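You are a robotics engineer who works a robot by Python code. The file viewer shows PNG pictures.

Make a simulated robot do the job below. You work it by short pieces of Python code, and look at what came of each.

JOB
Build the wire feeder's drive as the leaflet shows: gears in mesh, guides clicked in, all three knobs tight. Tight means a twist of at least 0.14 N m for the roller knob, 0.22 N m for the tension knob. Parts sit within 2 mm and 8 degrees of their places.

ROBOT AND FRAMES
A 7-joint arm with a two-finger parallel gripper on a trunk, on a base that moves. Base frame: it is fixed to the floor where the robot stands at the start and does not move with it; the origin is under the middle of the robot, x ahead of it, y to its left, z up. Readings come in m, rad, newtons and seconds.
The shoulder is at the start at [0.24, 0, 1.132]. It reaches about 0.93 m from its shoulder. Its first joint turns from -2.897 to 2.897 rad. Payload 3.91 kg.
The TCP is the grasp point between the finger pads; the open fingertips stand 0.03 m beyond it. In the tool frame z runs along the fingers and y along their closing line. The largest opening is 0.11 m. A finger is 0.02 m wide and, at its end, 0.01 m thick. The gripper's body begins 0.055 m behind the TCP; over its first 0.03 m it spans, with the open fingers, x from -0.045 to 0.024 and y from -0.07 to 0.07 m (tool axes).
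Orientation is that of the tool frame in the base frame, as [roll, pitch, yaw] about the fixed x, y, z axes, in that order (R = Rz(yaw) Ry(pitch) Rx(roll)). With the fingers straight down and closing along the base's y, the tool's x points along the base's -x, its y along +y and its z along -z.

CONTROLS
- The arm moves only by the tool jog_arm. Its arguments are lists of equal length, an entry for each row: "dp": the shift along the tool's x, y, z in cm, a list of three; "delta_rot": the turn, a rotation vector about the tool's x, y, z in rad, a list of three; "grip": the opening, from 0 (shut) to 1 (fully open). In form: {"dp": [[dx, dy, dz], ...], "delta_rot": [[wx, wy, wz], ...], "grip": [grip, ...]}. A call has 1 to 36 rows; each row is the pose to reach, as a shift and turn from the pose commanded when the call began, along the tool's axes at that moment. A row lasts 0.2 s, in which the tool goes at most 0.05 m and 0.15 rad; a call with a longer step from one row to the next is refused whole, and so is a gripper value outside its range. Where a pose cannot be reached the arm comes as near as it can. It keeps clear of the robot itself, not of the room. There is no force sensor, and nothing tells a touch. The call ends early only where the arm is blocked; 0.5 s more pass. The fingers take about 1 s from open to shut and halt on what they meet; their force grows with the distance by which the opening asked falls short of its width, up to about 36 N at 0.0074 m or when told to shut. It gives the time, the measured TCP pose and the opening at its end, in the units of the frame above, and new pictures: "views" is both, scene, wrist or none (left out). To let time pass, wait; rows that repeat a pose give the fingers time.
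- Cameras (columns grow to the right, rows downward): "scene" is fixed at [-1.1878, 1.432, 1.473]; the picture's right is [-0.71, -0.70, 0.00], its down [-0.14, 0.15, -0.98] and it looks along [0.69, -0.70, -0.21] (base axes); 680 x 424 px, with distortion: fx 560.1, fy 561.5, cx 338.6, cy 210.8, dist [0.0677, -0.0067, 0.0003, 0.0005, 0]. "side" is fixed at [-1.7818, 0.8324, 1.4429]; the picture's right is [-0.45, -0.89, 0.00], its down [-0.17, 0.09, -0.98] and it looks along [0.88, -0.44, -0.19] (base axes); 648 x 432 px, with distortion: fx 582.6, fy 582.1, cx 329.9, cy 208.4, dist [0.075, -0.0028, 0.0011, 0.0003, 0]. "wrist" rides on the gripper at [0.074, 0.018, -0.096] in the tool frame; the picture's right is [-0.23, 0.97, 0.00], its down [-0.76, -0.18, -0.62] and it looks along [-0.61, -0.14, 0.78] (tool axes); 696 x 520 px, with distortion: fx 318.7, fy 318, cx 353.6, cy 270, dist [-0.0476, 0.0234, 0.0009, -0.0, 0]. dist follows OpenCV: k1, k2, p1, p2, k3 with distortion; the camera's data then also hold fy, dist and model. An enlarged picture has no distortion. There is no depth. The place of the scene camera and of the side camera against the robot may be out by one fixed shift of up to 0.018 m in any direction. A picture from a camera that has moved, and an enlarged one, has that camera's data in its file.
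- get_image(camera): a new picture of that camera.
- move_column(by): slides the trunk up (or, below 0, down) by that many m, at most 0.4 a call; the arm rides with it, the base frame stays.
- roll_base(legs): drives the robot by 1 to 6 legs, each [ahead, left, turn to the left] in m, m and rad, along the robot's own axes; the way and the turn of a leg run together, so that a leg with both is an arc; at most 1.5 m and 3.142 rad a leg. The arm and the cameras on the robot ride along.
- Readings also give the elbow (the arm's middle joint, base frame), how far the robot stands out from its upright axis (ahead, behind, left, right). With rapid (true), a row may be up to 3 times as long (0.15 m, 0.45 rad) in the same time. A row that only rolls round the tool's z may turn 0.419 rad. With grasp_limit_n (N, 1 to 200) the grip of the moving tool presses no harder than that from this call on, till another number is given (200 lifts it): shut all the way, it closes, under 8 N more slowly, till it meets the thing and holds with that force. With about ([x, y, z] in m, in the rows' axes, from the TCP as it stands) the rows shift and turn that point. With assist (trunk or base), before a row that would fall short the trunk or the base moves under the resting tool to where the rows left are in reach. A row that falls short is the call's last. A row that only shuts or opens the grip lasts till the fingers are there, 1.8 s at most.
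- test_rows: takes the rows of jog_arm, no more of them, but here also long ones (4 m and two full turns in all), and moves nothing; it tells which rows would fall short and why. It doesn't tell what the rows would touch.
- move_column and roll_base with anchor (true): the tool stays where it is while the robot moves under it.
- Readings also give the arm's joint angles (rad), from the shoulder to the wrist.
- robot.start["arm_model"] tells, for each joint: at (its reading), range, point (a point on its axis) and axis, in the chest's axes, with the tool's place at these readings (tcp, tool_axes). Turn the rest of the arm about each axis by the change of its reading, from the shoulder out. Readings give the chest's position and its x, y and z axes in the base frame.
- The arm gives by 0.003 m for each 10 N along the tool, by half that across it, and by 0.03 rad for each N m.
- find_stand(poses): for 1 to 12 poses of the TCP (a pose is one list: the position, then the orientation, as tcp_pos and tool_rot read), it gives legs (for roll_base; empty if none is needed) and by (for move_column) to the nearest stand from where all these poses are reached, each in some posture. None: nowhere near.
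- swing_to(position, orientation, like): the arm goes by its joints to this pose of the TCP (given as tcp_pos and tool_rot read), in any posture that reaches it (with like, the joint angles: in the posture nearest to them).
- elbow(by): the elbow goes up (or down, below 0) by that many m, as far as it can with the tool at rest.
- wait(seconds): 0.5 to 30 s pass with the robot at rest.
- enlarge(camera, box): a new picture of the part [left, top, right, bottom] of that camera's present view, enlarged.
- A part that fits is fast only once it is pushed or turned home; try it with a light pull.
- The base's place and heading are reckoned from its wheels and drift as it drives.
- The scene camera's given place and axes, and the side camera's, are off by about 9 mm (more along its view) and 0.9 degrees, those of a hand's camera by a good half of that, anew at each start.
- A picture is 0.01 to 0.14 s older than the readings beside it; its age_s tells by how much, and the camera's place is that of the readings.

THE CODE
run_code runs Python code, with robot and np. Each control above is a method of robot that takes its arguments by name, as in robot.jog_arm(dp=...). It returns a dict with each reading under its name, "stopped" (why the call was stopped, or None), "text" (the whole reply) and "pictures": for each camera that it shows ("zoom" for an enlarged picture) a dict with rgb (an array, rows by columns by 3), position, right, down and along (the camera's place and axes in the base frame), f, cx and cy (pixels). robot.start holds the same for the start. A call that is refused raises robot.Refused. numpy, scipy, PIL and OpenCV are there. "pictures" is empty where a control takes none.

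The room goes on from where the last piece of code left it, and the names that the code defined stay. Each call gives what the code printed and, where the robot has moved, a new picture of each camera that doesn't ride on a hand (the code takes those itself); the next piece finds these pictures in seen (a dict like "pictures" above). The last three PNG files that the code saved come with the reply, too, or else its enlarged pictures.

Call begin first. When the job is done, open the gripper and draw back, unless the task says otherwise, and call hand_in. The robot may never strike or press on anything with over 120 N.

Request:
begin()

```text
The code runs in /workdir/runs/start0.
time: 0.0
tcp_pos: [0.4528, -0.3582, 1.1438]
tool_rot: [3.141, 0.0, 3.141]
finger_gap: 0.1099
joint angles: [2.039, 1.81, -1.148, 1.922, 1.957, -1.868, -0.007]
elbow: [0.1125, -0.3226, 1.2297]
trunk travel left (down, up): [-0.647, 0.036]
robot x, y, heading: [-0.0005, 0.0007, -0.004]
stands out: [0.498, 0.34, 0.34, 0.429]
chest position: [0.141, 0.0012, 1.1314]
chest axes: [[1.0, 0.0, 0.0], [0.0, 1.0, 0.0], [0.0, 0.0, 1.0]]
at 0 s; pictures: scene, side
```

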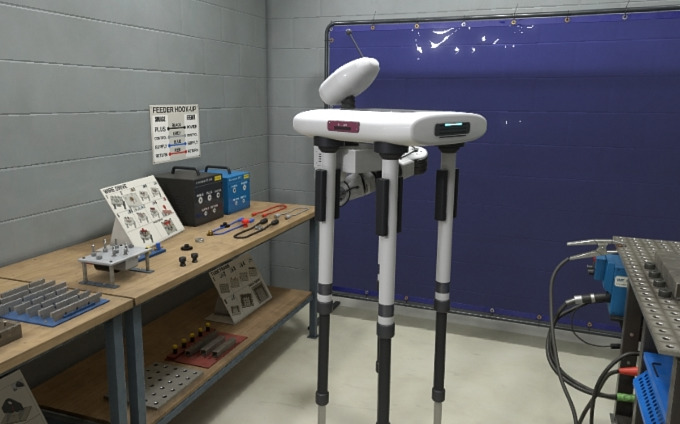

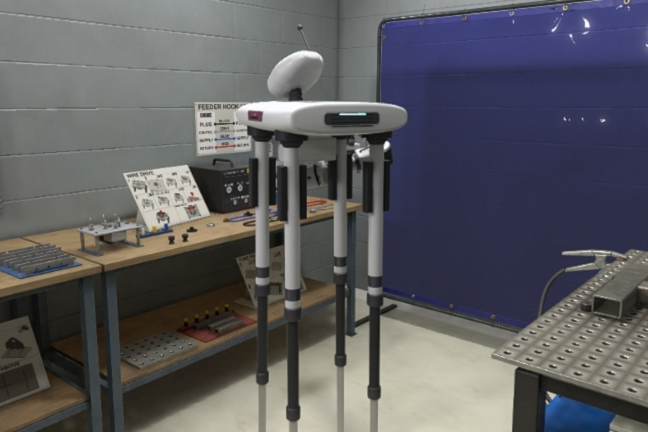

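```python
import json
s=robot.start
for k,v in s.items():
    if k!='pictures': print(k, v)
print(s['pictures'].keys())
for k,p in s['pictures'].items():
    print(k,{a:b for a,b in p.items() if a!='rgb'})
r=robot.enlarge(camera='scene',box=[70,160,230,300])
r=robot.enlarge(camera='side',box=[60,150,240,280])
r=robot.get_image(camera='wrist')
from PIL import Image
Image.fromarray(r['pictures']['wrist']['rgb']).save('w.png')
print({a:b for a,b in r['pictures']['wrist'].items() if a!='rgb'})
```

```text
stopped None
text time: 0.0
tcp_pos: [0.4528, -0.3582, 1.1438]
tool_rot: [3.141, 0.0, 3.141]
finger_gap: 0.1099
joint angles: [2.039, 1.81, -1.148, 1.922, 1.957, -1.868, -0.007]
elbow: [0.1125, -0.3226, 1.2297]
trunk travel left (down, up): [-0.647, 0.036]
robot x, y, heading: [-0.0005, 0.0007, -0.004]
stands out: [0.498, 0.34, 0.34, 0.429]
chest position: [0.141, 0.0012, 1.1314]
chest axes: [[1.0, 0.0, 0.0], [0.0, 1.0, 0.0], [0.0, 0.0, 1.0]]
time 0.0
tcp_pos [0.4528, -0.3582, 1.1438]
tool_rot [3.141, 0.0, 3.141]
finger_gap 0.1099
joint angles [2.039, 1.81, -1.148, 1.922, 1.957, -1.868, -0.007]
elbow [0.1125, -0.3226, 1.2297]
trunk travel left (down, up) [-0.647, 0.036]
robot x, y, heading [-0.0005, 0.0007, -0.004]
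stands out [0.498, 0.34, 0.34, 0.429]
chest position [0.141, 0.0012, 1.1314]
chest axes [[1.0, 0.0, 0.0], [0.0, 1.0, 0.0], [0.0, 0.0, 1.0]]
arm_model {'at': [2.03942, 1.8106, -1.1479, 1.92231, 1.95686, -1.86733, -0.00628], 'range': [[-2.86234, 2.86234], [-1.15192, 2.16421], [-2.56563, 2.56563], [0.03491, 2.56563], [-2.86234, 2.86234], [-2.00713, 2.00713], [-3.00197, 3.00197]], 'point': [[0.1, 0.0, 0.1], [0.1, 0.0, 0.0], [0.0526, -0.0936, 0.0257], [-0.0277, -0.3235, 0.0996], [0.0784, -0.3569, 0.146], [0.3125, -0.3585, 0.2176], [0.3125, -0.3585, 0.1476]], 'axis': [[0.0, 0.0, -1.0], [-0.8922, 0.4516, 0.0], [-0.4387, -0.8667, 0.2375], [-0.2683, 0.3786, 0.8858], [0.9563, -0.0066, 0.2924], [-0.0069, -1.0, 0.0001], [0.0003, -0.0001, -1.0]], 'slides': [False, False, False, False, False, False, False], 'tcp': [0.3125, -0.3585, 0.0126], 'tool_axes': [[-1.0, 0.0007, -0.0003], [0.0007, 1.0, -0.0001], [0.0003, -0.0001, -1.0]]}
dict_keys(['scene', 'wrist', 'side'])
scene {'position': array([-1.1878,  1.432 ,  1.473 ]), 'right': array([-0.7113, -0.7028,  0.    ]), 'down': array([-0.145 ,  0.1468, -0.9785]), 'along': array([ 0.6877, -0.696 , -0.2064]), 'f': 560.1, 'cx': 338.6, 'cy': 210.8, 'fy': 561.5, 'dist': array([ 0.0677, -0.0067,  0.0003,  0.0005,  0.    ]), 'model': 'radial', 'age_s': 0.111}
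wrist {'position': array([ 0.3774, -0.3413,  1.2398]), 'right': array([2.270e-01, 9.739e-01, 1.000e-04]), 'down': array([ 0.7609, -0.1774,  0.6241]), 'along': array([ 0.6079, -0.1415, -0.7813]), 'f': 318.7, 'cx': 353.6, 'cy': 270.0, 'fy': 318.0, 'dist': array([-0.0476,  0.0234,  0.0009, -0.    ,  0.    ]), 'model': 'radial', 'age_s': 0.135}
side {'position': array([-1.7818,  0.8324,  1.4429]), 'right': array([-0.4489, -0.8936,  0.    ]), 'down': array([-0.1692,  0.085 , -0.9819]), 'along': array([ 0.8774, -0.4408, -0.1894]), 'f': 582.6, 'cx': 329.9, 'cy': 208.4, 'fy': 582.1, 'dist': array([ 0.075 , -0.0028,  0.0011,  0.0003,  0.    ]), 'model': 'radial', 'age_s': 0.124}
{'position': array([ 0.3774, -0.3413,  1.2398]), 'right': array([2.270e-01, 9.739e-01, 1.000e-04]), 'down': array([ 0.7609, -0.1774,  0.6241]), 'along': array([ 0.6079, -0.1415, -0.7813]), 'f': 318.7, 'cx': 353.6, 'cy': 270.0, 'fy': 318.0, 'dist': array([-0.0476,  0.0234,  0.0009, -0.    ,  0.    ]), 'model': 'radial', 'age_s': 0.135}
at 0 s; pictures: w.png
```

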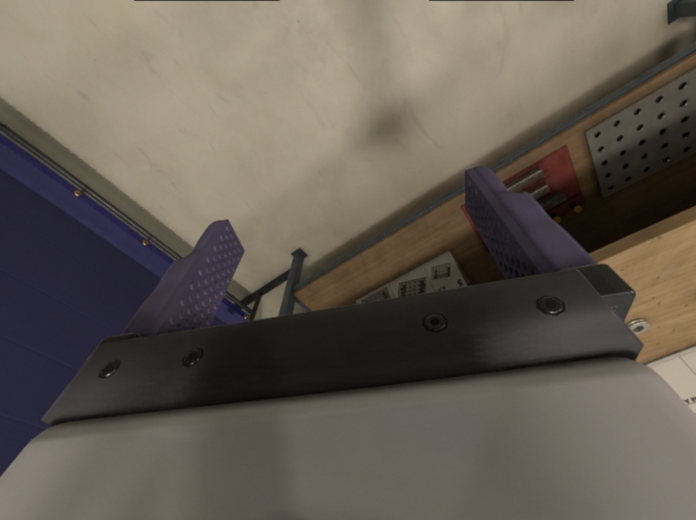

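```python
def sv(name,rgb): Image.fromarray(rgb).save(name)
r=robot.enlarge(camera='scene',box=[70,160,230,300]); z=r['pictures']['zoom']; print({a:b for a,b in z.items() if a!='rgb'}, z['rgb'].shape); sv('a.png',z['rgb'])
r=robot.enlarge(camera='side',box=[60,150,240,280]); sv('b.png',r['pictures']['zoom']['rgb'])
r=robot.enlarge(camera='scene',box=[95,170,190,255]); sv('c.png',r['pictures']['zoom']['rgb'])
```

```text
{'position': array([-1.1878,  1.432 ,  1.473 ]), 'right': array([-0.7113, -0.7028,  0.    ]), 'down': array([-0.145 ,  0.1468, -0.9785]), 'along': array([ 0.6877, -0.696 , -0.2064]), 'f': 1704.9, 'cx': 907.6, 'cy': 153.7, 'age_s': 0.111} (423, 680, 3)
at 0 s; pictures: a.png, b.png, c.png
```

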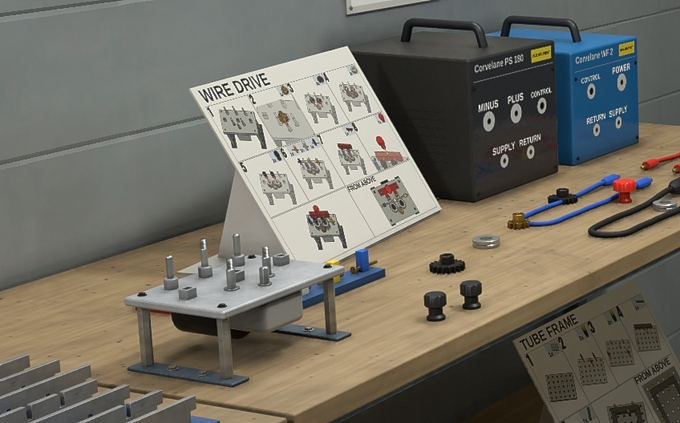

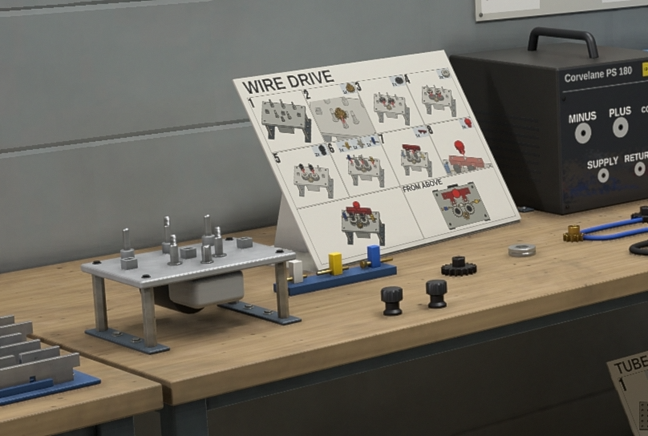

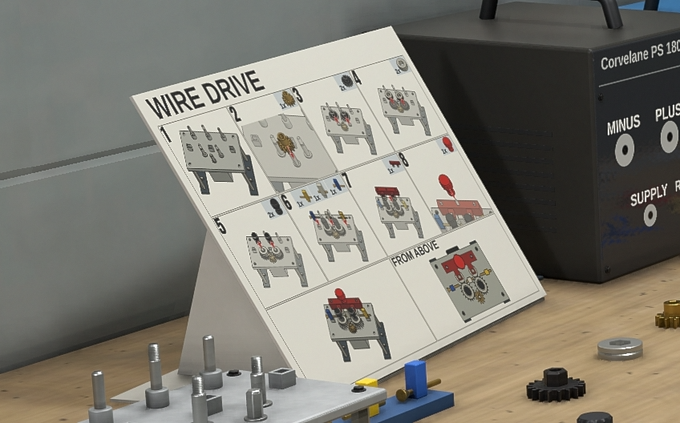

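```python
import cv2
from scipy.spatial.transform import Rotation as Rot
def ray(p,u,v):
    fx=p['f']; fy=p.get('fy',fx)
    if 'dist' in p and p['dist'] is not None:
        K=np.array([[fx,0,p['cx']],[0,fy,p['cy']],[0,0,1.]])
        x,y=cv2.undistortPoints(np.array([[[u,v]]],float),K,np.array(p['dist'],float))[0,0]
    else: x,y=(u-p['cx'])/fx,(v-p['cy'])/fy
    d=np.array(p['along'])+x*np.array(p['right'])+y*np.array(p['down'])
    return np.array(p['position'],float),d/np.linalg.norm(d)
def tri(rays):
    A=np.zeros((3,3));b=np.zeros(3)
    for o,d in rays:
        M=np.eye(3)-np.outer(d,d);A+=M;b+=M@o
    x=np.linalg.solve(A,b)
    return x,[float(np.linalg.norm(np.cross(x-o,d))) for o,d in rays]
def onz(p,u,v,z):
    o,d=ray(p,u,v); return o+d*(z-o[2])/d[2]
def proj(p,X):
    X=np.atleast_2d(X)-np.array(p['position'])
    c=np.stack([X@p['right'],X@p['down'],X@p['along']],1)
    x=c[:,0]/c[:,2];y=c[:,1]/c[:,2]
    if 'dist' in p and p['dist'] is not None:
        k1,k2,p1,p2,k3=p['dist'];r2=x*x+y*y;g=1+k1*r2+k2*r2**2+k3*r2**3
        x,y=x*g+2*p1*x*y+p2*(r2+2*x*x),y*g+p1*(r2+2*y*y)+2*p2*x*y
    return np.stack([p['f']*x+p['cx'],p.get('fy',p['f'])*y+p['cy']],1)
A=robot.enlarge(camera='scene',box=[70,160,230,300])['pictures']['zoom']
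B=robot.enlarge(camera='side',box=[60,150,240,280])['pictures']['zoom']
np.set_printoptions(precision=4,suppress=True,linewidth=160)
pairs={'knob1':((435,297),(392,292)),'knob2':((470,286),(436,285)),'gear':((447,257),(459,259)),'roller':((486,239),(521,247)),'pinion':((518,215),(574,228)),
'plateNL':((125,299),(81,265)),'plateNR':((221,312),(142,282)),'plateFR':((344,267),(296,253)),'leafTL':((190,88),(233,79)),'leafTR':((348,46),(444,50)),'leafBR':((441,209),(520,221)),'bluetop':((362,251),(374,246))}
for k,(a,b) in pairs.items():
    print(k,*tri([ray(A,*a),ray(B,*b)]))
r=robot.enlarge(camera='scene',box=[190,185,320,260]); sv('a.png',r['pictures']['zoom']['rgb']);C=r['pictures']['zoom']
r=robot.enlarge(camera='side',box=[200,185,350,240]); sv('b.png',r['pictures']['zoom']['rgb']);D=r['pictures']['zoom']
r=robot.enlarge(camera='scene',box=[70,225,180,300]); sv('c.png',r['pictures']['zoom']['rgb']);E=r['pictures']['zoom']
```

```text
knob1 [0.7817 0.3283 0.8249] [0.0032591943140486954, 0.0032591943140489054]
knob2 [0.7962 0.267  0.8244] [0.0034676791546895095, 0.0034676791546894327]
gear [0.9863 0.1905 0.8137] [0.0037455934831990946, 0.003745593483199252]
roller [1.062  0.0789 0.8057] [0.0035537281674368837, 0.003553728167436964]
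pinion [ 1.1351 -0.0256  0.8119] [0.0029944741682247857, 0.002994474168224704]
plateNL [0.8461 0.6989 0.8872] [0.002524532639875572, 0.002524532639875658]
plateNR [0.719  0.6389 0.8857] [0.0026921516586886846, 0.0026921516586886594]
plateFR [0.7973 0.4448 0.8863] [0.0032451710415611575, 0.003245171041561202]
leafTL [1.1957 0.4574 1.0692] [0.0012776140226147318, 0.001277614022614751]
leafTR [1.4319 0.0954 1.0676] [0.0017093470010310563, 0.0017093470010307768]
leafBR [1.3081 0.0132 0.7968] [0.0010177666417198685, 0.0010177666417199335]
bluetop [1.0261 0.3021 0.8364] [0.003446880625986383, 0.0034468806259865393]
at 0 s; pictures: a.png, b.png, c.png
```

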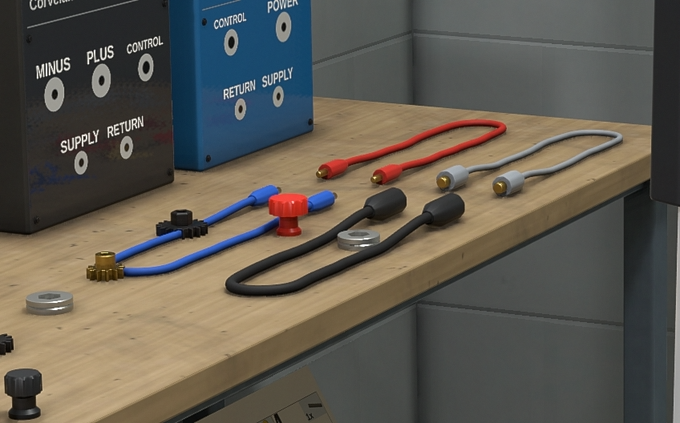

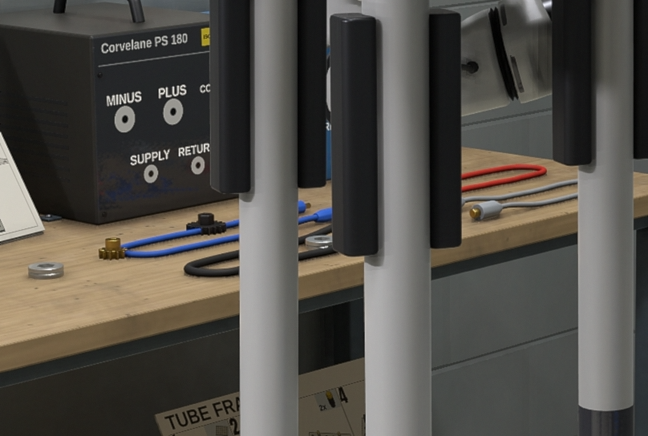

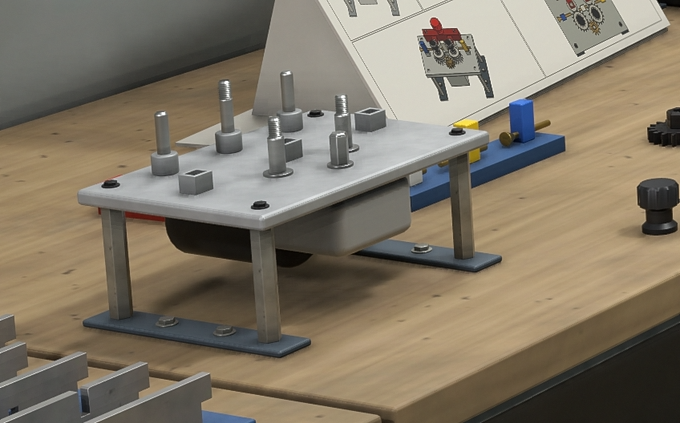

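```python
for n,(u,v) in {'edge1':(200,365),'edge2':(640,178),'red':(288,232),'roller2':(359,243),'gear2':(181,230),'pinion':(105,275),'roller1':(50,307)}.items():
    print(n,onz(C,u,v,0.797))
for n,(u,v) in {'edge0':(390,412),'edge':(670,285),'redarm':(102,212),'footNL':(84,325),'footNR':(277,357),'footNR2':(311,343),'footFR':(501,260)}.items():
    print(n,onz(E,u,v,0.797))
print(robot.find_stand(poses=[[0.8,0.55,0.95,3.141,0,3.141],[1.2,-0.2,0.82,3.141,0,3.141]]))
```

```text
edge1 [0.7994 0.0998 0.797 ]
edge2 [ 1.0678 -0.6427  0.797 ]
red [ 1.1329 -0.2323  0.797 ]
roller2 [ 1.0467 -0.2534  0.797 ]
gear2 [ 1.2149 -0.1632  0.797 ]
pinion [ 1.1139 -0.0113  0.797 ]
roller1 [1.0499 0.0866 0.797 ]
edge0 [0.5575 0.6384 0.797 ]
edge [0.651  0.3975 0.797 ]
redarm [1.0878 0.5977 0.797 ]
footNL [0.8465 0.7041 0.797 ]
footNR [0.6993 0.6435 0.797 ]
footNR2 [0.7094 0.617  0.797 ]
footFR [0.781  0.4505 0.797 ]
{'stopped': None, 'text': 'legs: [[0.45, -0.075, 0.0], [0.0, 0.0, 0.262]]\nby: 0.0', 'legs': [[0.45, -0.075, 0.0], [0.0, 0.0, 0.262]], 'by': 0.0, 'pictures': {}}
at 0 s; pictures: scene, side
```

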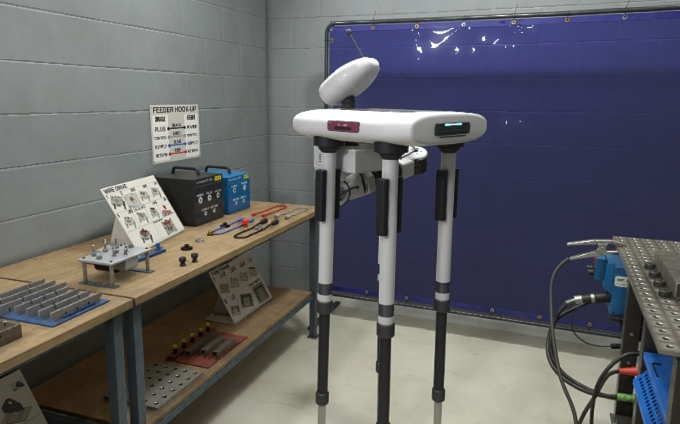

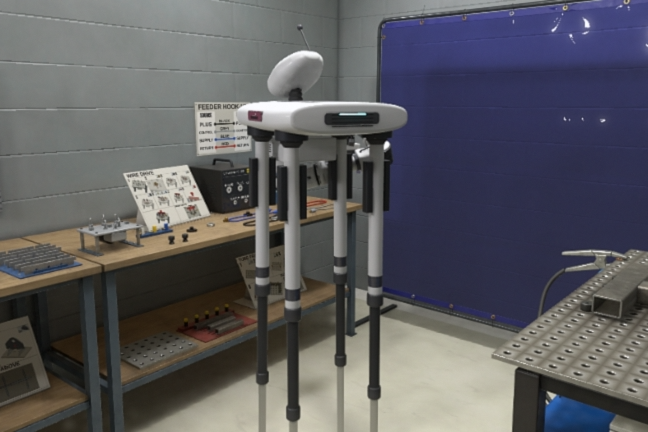

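```python
r=robot.roll_base(legs=[[0,0,0.383],[0.31,-0.10,0]])
print(r['text'])
```

```text
time: 3.7
tcp_pos: [0.8763, -0.13, 1.144]
tool_rot: [3.141, 0.0, -2.751]
finger_gap: 0.1099
joint angles: [2.04, 1.81, -1.148, 1.922, 1.957, -1.868, -0.007]
elbow: [0.5495, -0.2279, 1.2315]
trunk travel left (down, up): [-0.647, 0.036]
robot x, y, heading: [0.32, 0.026, 0.39]
stands out: [0.498, 0.34, 0.34, 0.429]
chest position: [0.45, 0.0814, 1.1322]
chest axes: [[0.924, 0.3824, -0.0004], [-0.3824, 0.924, 0.0002], [0.0004, 0.0, 1.0]]
at 4 s; pictures: scene, side
```

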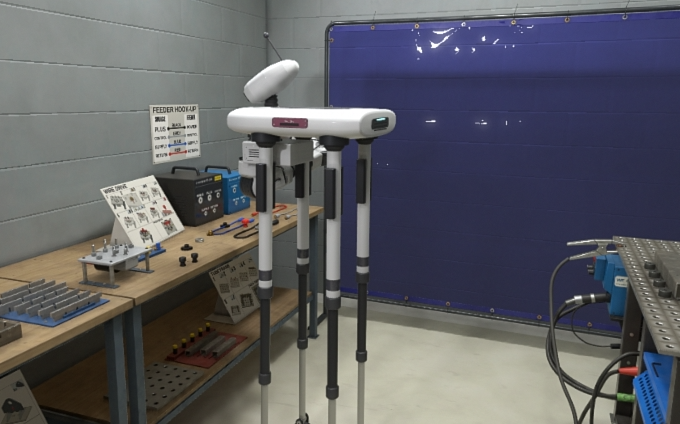

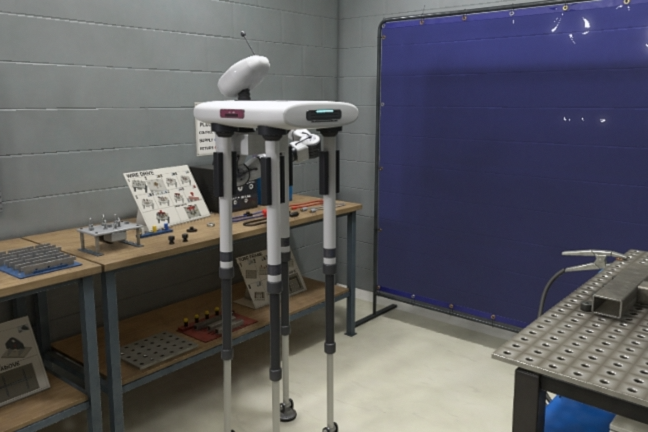

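```python
import time,pickle
ST={'r':r,'grip':1.0}
def RD(a,tilt=0.0,side=0.0):
    # fingers down, camera looks toward heading a; tilt>0 swings fingers toward heading a
    R=Rot.from_euler('xyz',[np.pi,0,np.pi+a]).as_matrix()
    return R@Rot.from_rotvec([0,-tilt,0]).as_matrix()@Rot.from_rotvec([side,0,0]).as_matrix()
def pose(r=None):
    r=r or ST['r']
    return np.array(r['tcp_pos'],float),Rot.from_euler('xyz',r['tool_rot']).as_matrix()
def eul(R): return Rot.from_matrix(R).as_euler('xyz').tolist()
def head(R): return float(np.arctan2(-R[1,0],-R[0,0]))
def mkrows(p,R,v=0.04,w=0.12,grip=None,p0=None,R0=None):
    if p0 is None: p0,R0=pose()
    d=R0.T@(np.array(p)-p0); rv=Rot.from_matrix(R0.T@R).as_rotvec()
    n=max(1,int(np.ceil(max(np.linalg.norm(d)/v,np.linalg.norm(rv)/w))))
    g=ST['grip'] if grip is None else grip
    return dict(dp=[(d*100*(i+1)/n).tolist() for i in range(n)],delta_rot=[(rv*(i+1)/n).tolist() for i in range(n)],grip=[g]*n)
def jog(**k):
    r=robot.jog_arm(**k); ST['r']=r; ST['grip']=k['grip'][-1]
    if r['stopped']: print('STOPPED:',r['stopped'])
    return r
def goto(p,R=None,v=0.04,w=0.12,grip=None,fine=0):
    if R is None: R=pose()[1]
    for it in range(6):
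        rows=mkrows(p,R,v,w,grip)
        n=len(rows['dp'])
        r=jog(**{k:x[:36] for k,x in rows.items()})
        if r['stopped'] or n<=36: break
    for i in range(fine):
        if r['stopped']: break
        q,Q=pose()
        if np.linalg.norm(q-p)<0.0004 and np.linalg.norm(Rot.from_matrix(Q.T@R).as_rotvec())<0.003: break
        r=jog(**mkrows(p,R,v,w,grip))
    return r
def test(p,R):
    rows=mkrows(p,R,0.1,0.3); return robot.test_rows(**rows)['text']
def show():
    r=ST['r'];p,R=pose()
    print('t',r['time'],'tcp',p,'head %.4f'%head(R),'z',R[:,2],'gap',r['finger_gap'],'q',r['joint angles'],'elbow',r['elbow'],'trunk',r['trunk travel left (down, up)'])
PICS={}
def shot(name,save=True):
    r=robot.get_image(camera='wrist'); p=r['pictures']['wrist']; p=dict(p); p['tcp'],p['R']=pose(); p['gap']=ST['r']['finger_gap']
    PICS[name]=p
    if save: sv(name+'.png',p['rgb'])
    return p
def zoom(name,box,cam='wrist',save=True):
    r=robot.enlarge(camera=cam,box=[int(b) for b in box]); p=dict(r['pictures']['zoom']); p['tcp'],p['R']=pose(); p['gap']=ST['r']['finger_gap'];p['cam']=cam
    PICS[name]=p
    if save: sv(name+'.png',p['rgb'])
    return p
H=0.385
r0=robot.get_image(camera='wrist'); print(r0['text'], r0.keys())
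shot('w0')
for n,p in {'plate':(0.82,0.57,0.98),'gear2':(1.215,-0.163,0.82),'redarm':(1.088,0.598,0.82),'roller2':(1.047,-0.253,0.82)}.items():
    print(n,test(p,RD(H)))
```

```text
taken dict_keys(['stopped', 'text', 'taken', 'pictures'])
plate every row is in reach
gear2 would fall short: row 5 (row 5: the arm is stretched; short by 0.017 m and 0.0 rad; no clear posture reaches the last pose from here; it does with the base 0.1 m ahead and 0.0 to the left; it does with the tool turned by [-0.209, -0.489, 0.0] rad about the base axes; with assist the robot looks for a place from which the rows are in reach)
redarm would fall short: row 9 (row 9: the arm is stretched; short by 0.009 m and 0.0 rad; the last pose is in reach with the trunk moved by -0.1 m; with assist the robot looks for a place from which the rows are in reach)
roller2 every row is in reach
at 4 s; pictures: scene, side, w0.png
```

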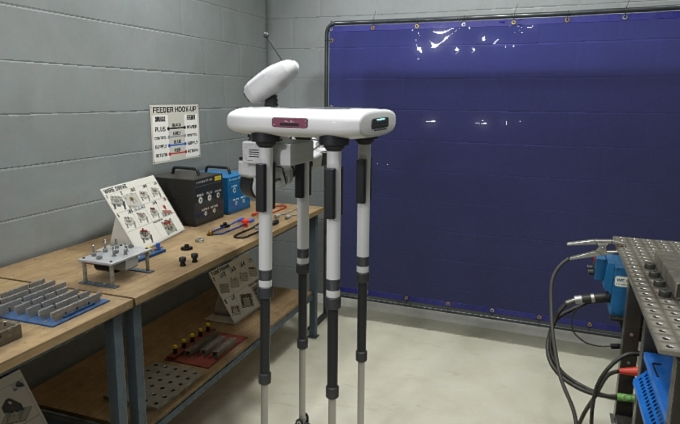

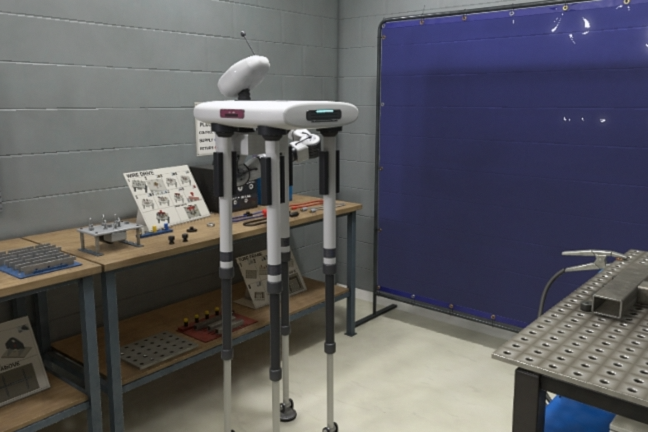

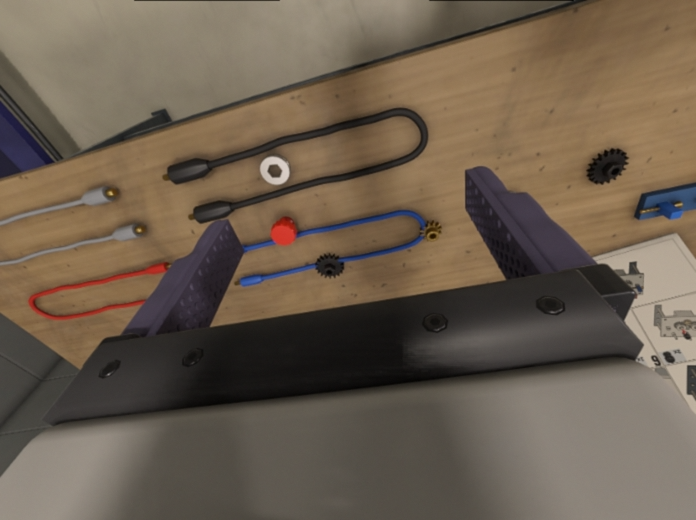

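```python
CAM=np.array([0.074,0.018,-0.096])
R=RD(0.577+0.15,tilt=0.8)
p=np.array([1.0,0.075,1.10])-R@CAM
print(p,test(p,R))
goto(p,R); show()
shot('w1')
```

```text
[1.1019 0.1416 1.0862] every row is in reach
t 6.1 tcp [1.102  0.1419 1.0849] head 0.7266 z [ 0.5355  0.4752 -0.6981] gap 0.1099 q [1.501, 1.52, -1.283, 1.939, 1.543, -1.065, 0.115] elbow [0.7327, -0.1871, 1.1237] trunk [-0.647, 0.036]
at 6 s; pictures: scene, side, w1.png
```

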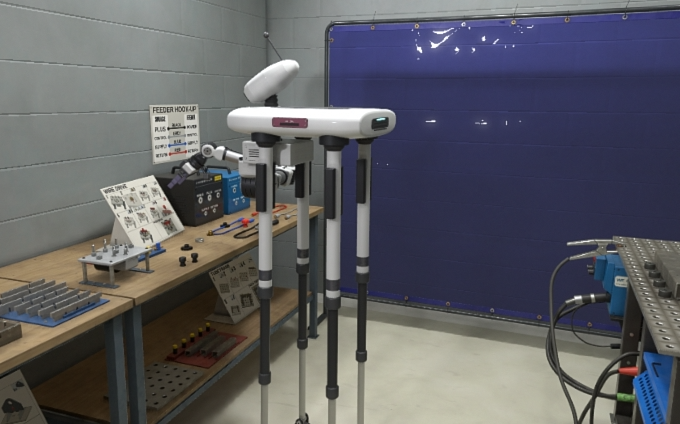

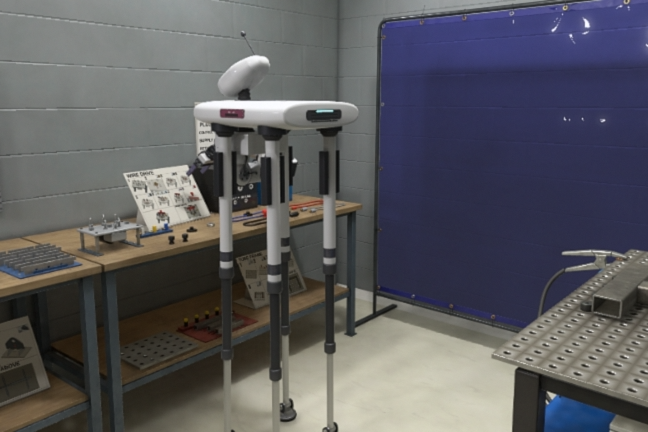

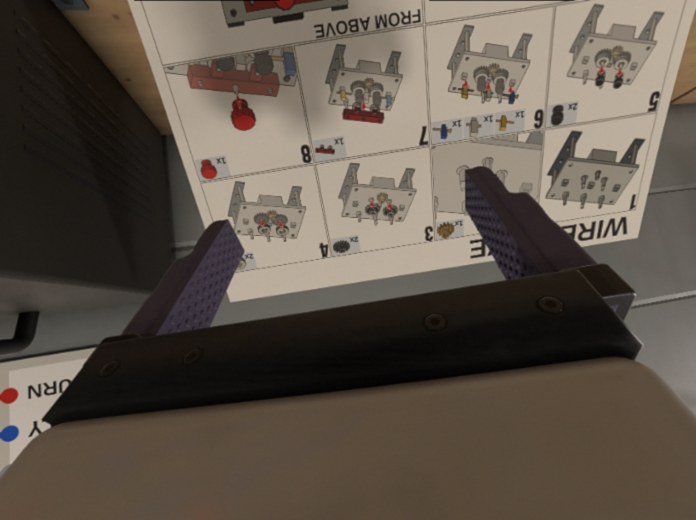

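```python
def up(p): return np.ascontiguousarray(p['rgb'][::-1,::-1])
boxes={1:[540,110,660,220],3:[315,145,440,255],4:[200,160,325,270],5:[550,0,675,115],6:[425,10,555,145],7:[295,25,435,165],8:[160,45,315,185]}
Z={k:up(zoom('l%d'%k,b,save=False)) for k,b in boxes.items()}
sv('a.png',np.hstack([Z[3],Z[4]]));sv('b.png',np.hstack([Z[5],Z[6]]));sv('c.png',np.hstack([Z[7],Z[8]]))
```

```text
at 6 s; pictures: a.png, b.png, c.png
```

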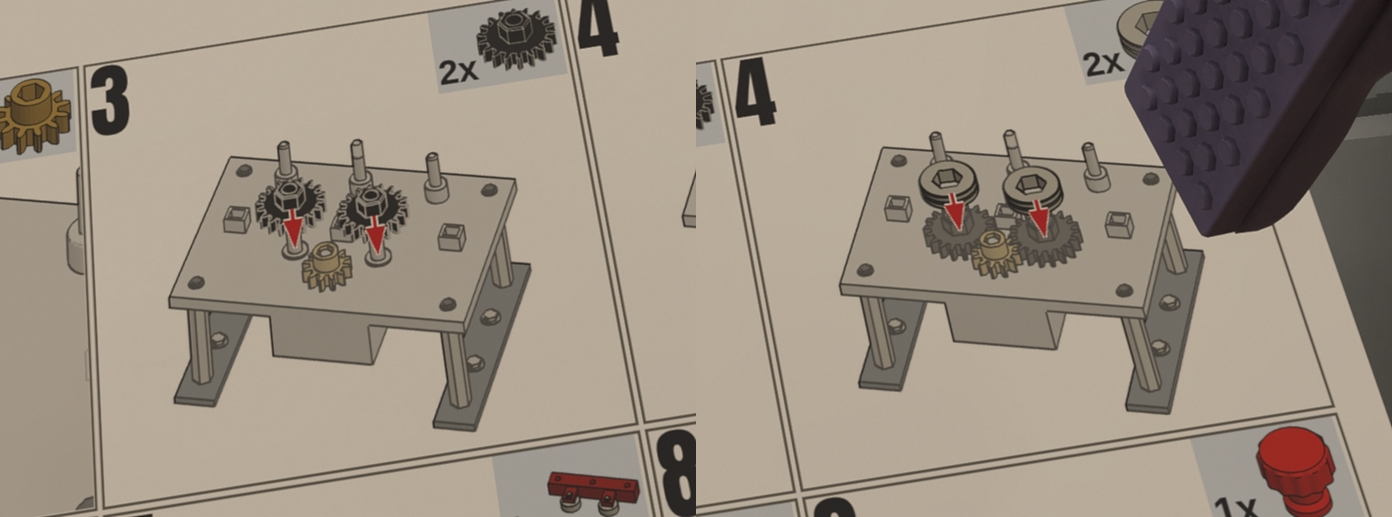

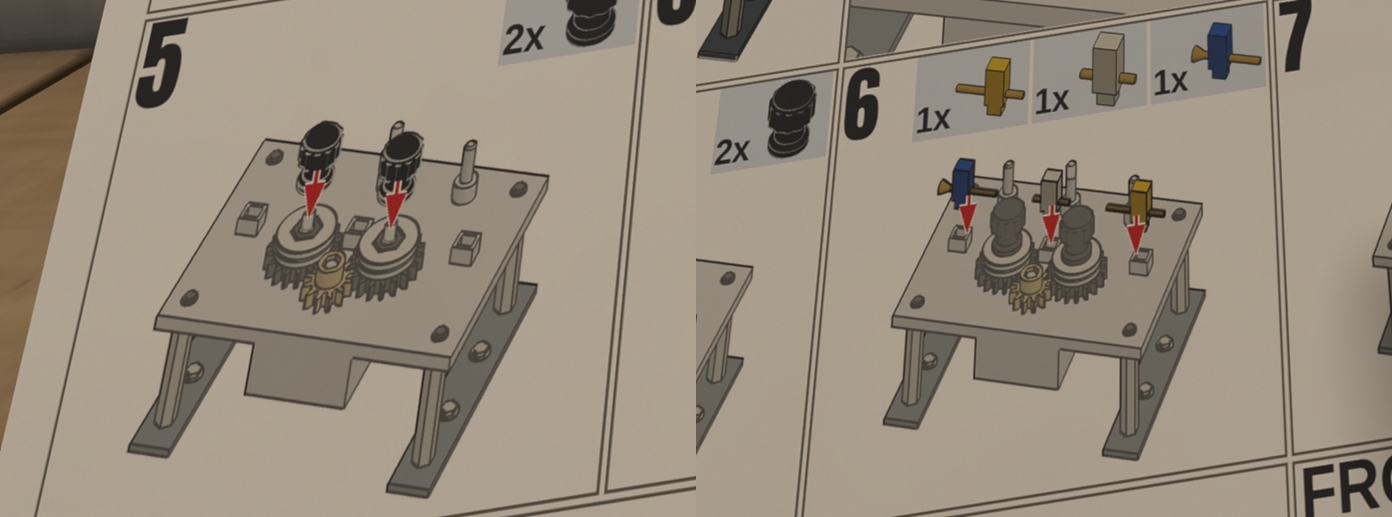

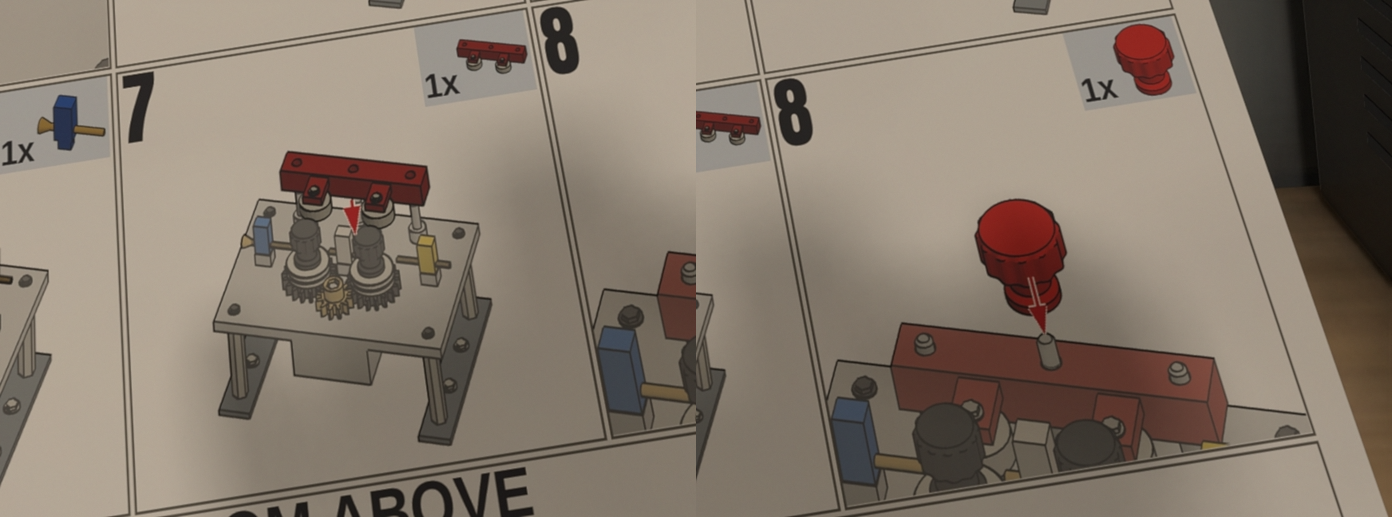

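```python
R=RD(0.577+0.3,tilt=0.9)
p=np.array([1.0,0.11,1.12])-R@CAM
goto(p,R); shot('w2',False)
a=PICS['w2']['rgb']
R=RD(0.577+0.15,tilt=0.45)
p=np.array([1.0,0.075,1.08])-R@CAM
goto(p,R); show(); shot('w3',False)
sv('a.png',np.hstack([a,PICS['w3']['rgb']]))
```

```text
t 8.3 tcp [1.0912 0.1317 1.0257] head 0.7226 z [ 0.3259  0.2921 -0.8991] gap 0.1099 q [1.415, 1.637, -1.403, 1.843, 1.635, -1.264, 0.113] elbow [0.759, -0.1661, 1.1559] trunk [-0.64, 0.042]
at 8 s; pictures: scene, side, a.png
```

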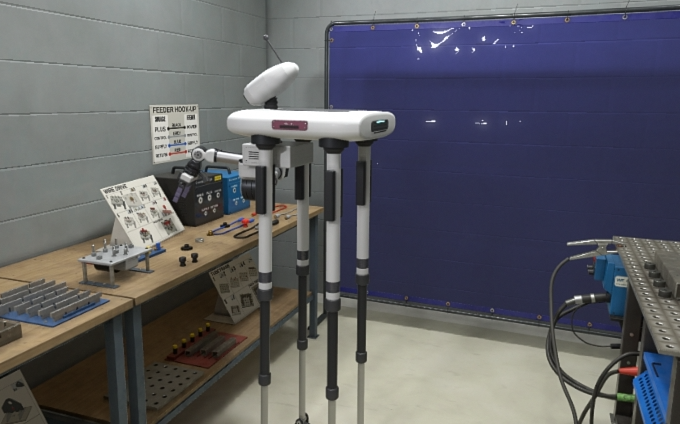

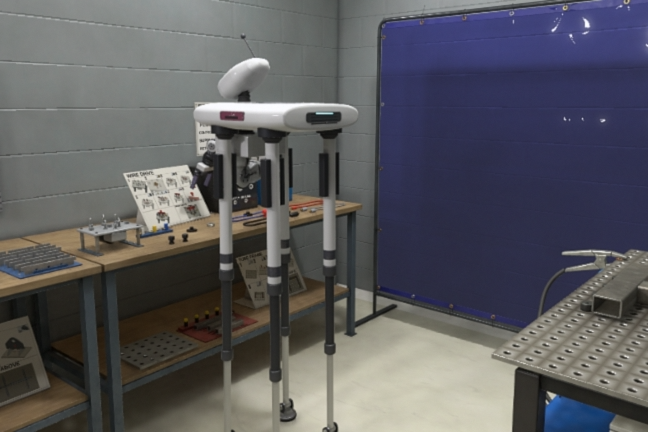

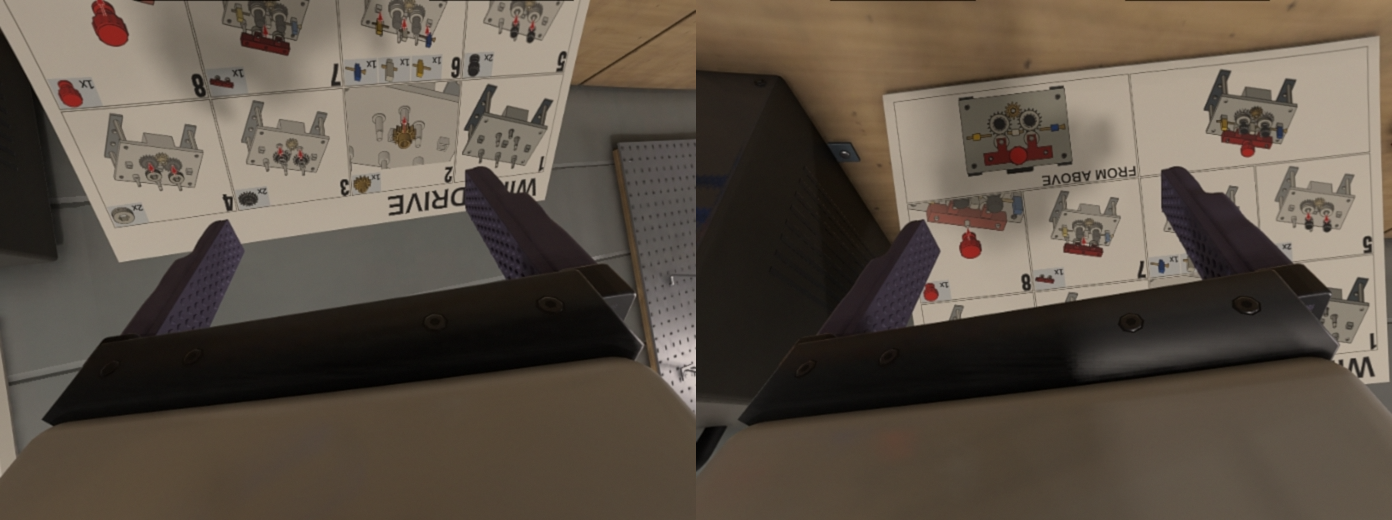

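```python
def big(a,s=2): return cv2.resize(a,None,fx=s,fy=s,interpolation=cv2.INTER_CUBIC)
def gam(a,g=0.7): return (255*(a/255.)**g).astype(np.uint8)
a=up(zoom('lA',[255,80,385,180],save=False)); b=up(zoom('lB',[490,62,620,162],save=False))
sv('a.png',gam(big(a,1.8))); sv('b.png',gam(big(b,1.8)))
R=RD(0.577+0.3,tilt=0.9)
p=np.array([1.0,0.11,1.12])-R@CAM
goto(p,R)
a=up(zoom('l2',[340,80,465,200],save=False)); b=up(zoom('l1',[455,70,570,175],save=False))
sv('c.png',gam(np.hstack([b,a])))
```

```text
at 10 s; pictures: scene, side, a.png, b.png, c.png
```

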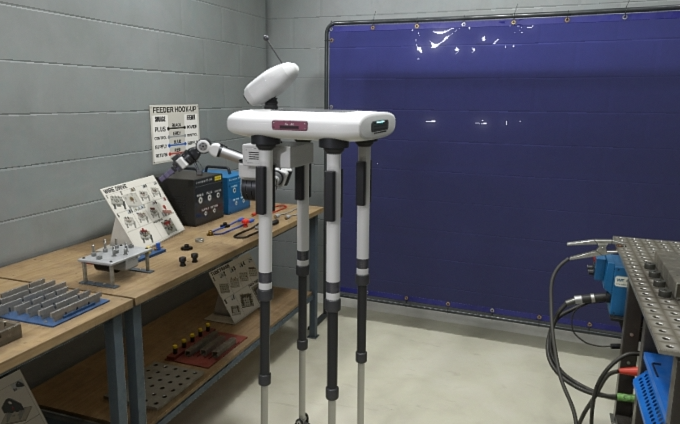

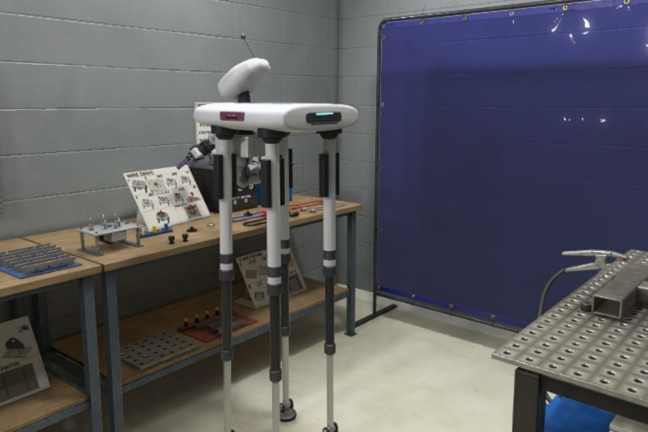

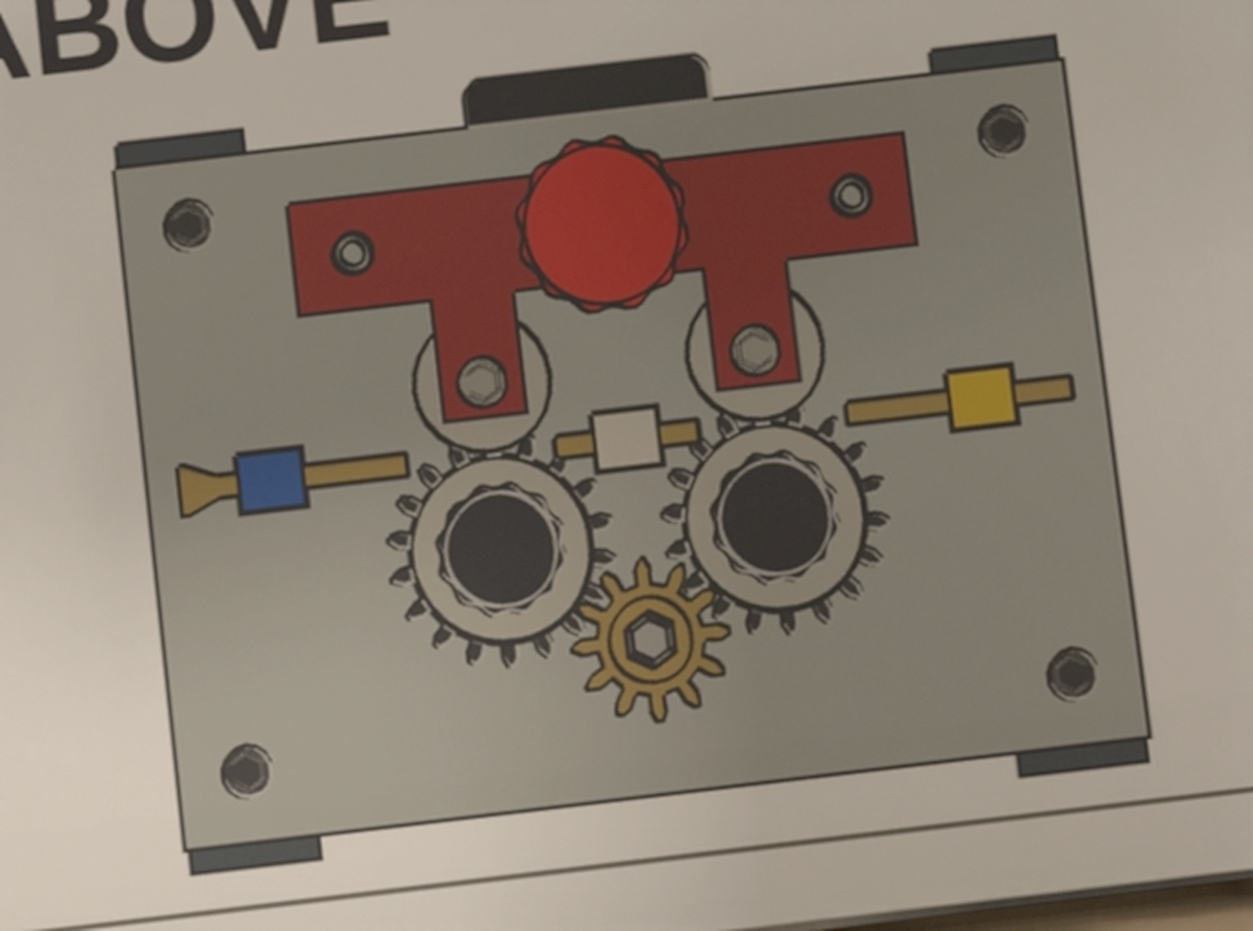

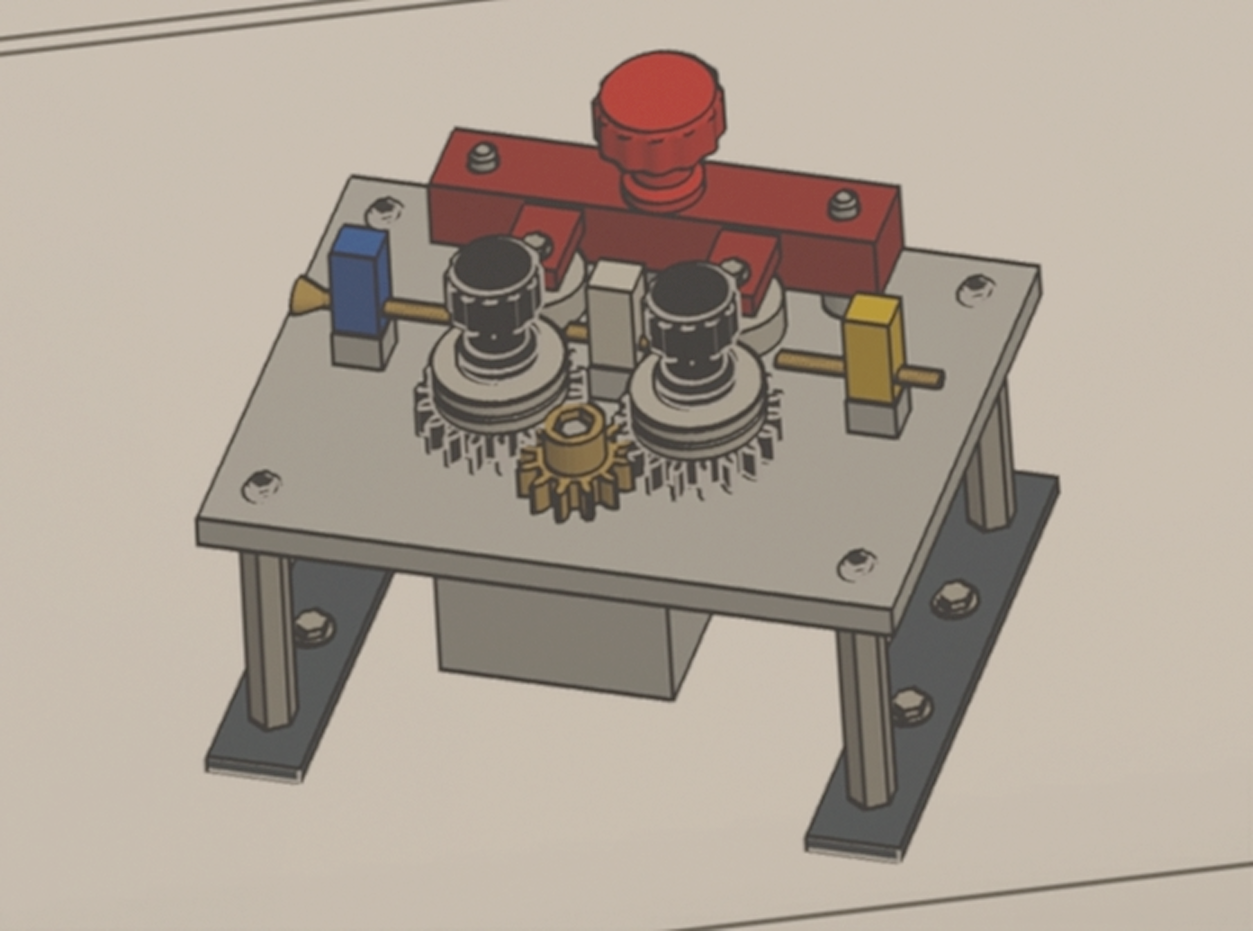

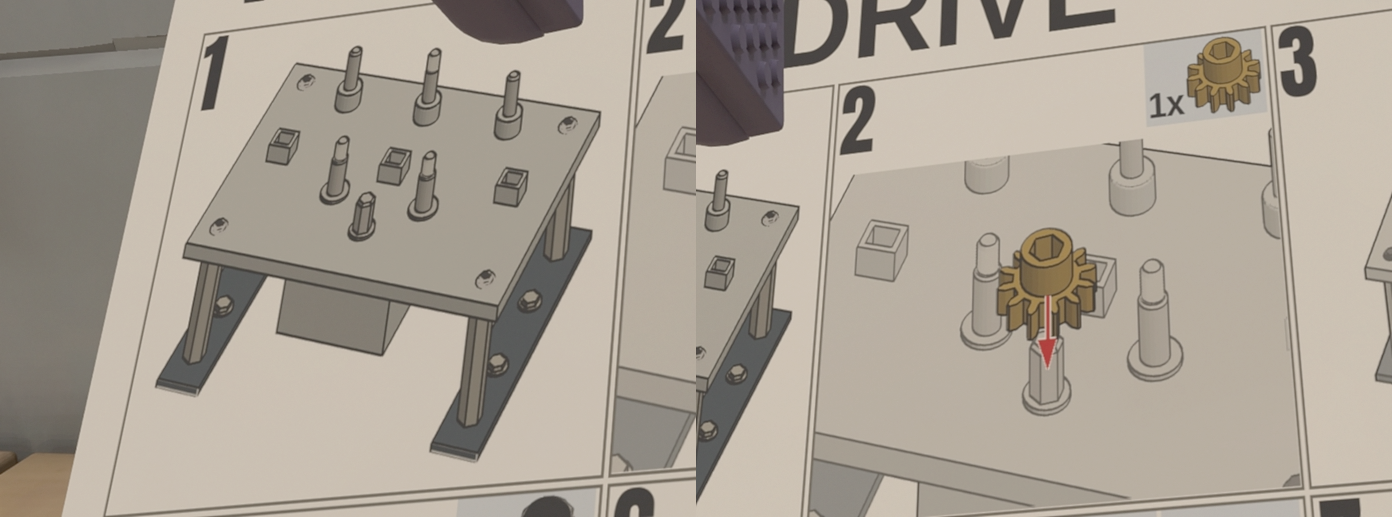

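```python
goto([0.95,0.12,1.1],RD(H,0.2))
goto([0.90,0.27,1.08],RD(H)); show(); shot('s1')
goto([0.82,0.54,1.08],RD(H)); show(); shot('s2')
goto([0.98,0.58,1.10],RD(H)); show(); shot('s3')
```

```text
t 13.4 tcp [0.9011 0.2726 1.0803] head 0.3836 z [-0.001   0.0024 -1.    ] gap 0.1099 q [1.115, 1.899, -1.304, 2.098, 1.99, -1.627, 1.047] elbow [0.8179, -0.0775, 1.252] trunk [-0.64, 0.042]
t 15.2 tcp [0.8179 0.5373 1.0802] head 0.3826 z [-0.0026 -0.0017 -1.    ] gap 0.1099 q [0.311, 1.941, -1.477, 1.709, 1.953, -1.609, 1.431] elbow [0.8761, 0.1821, 1.2567] trunk [-0.64, 0.042]
t 16.8 tcp [0.9816 0.5777 1.0972] head 0.3926 z [ 0.0002 -0.0005 -1.    ] gap 0.1099 q [0.129, 1.887, -1.567, 1.045, 1.845, -1.731, 0.937] elbow [0.8633, 0.241, 1.2333] trunk [-0.64, 0.042]
at 17 s; pictures: scene, side, s1.png, s2.png, s3.png
```

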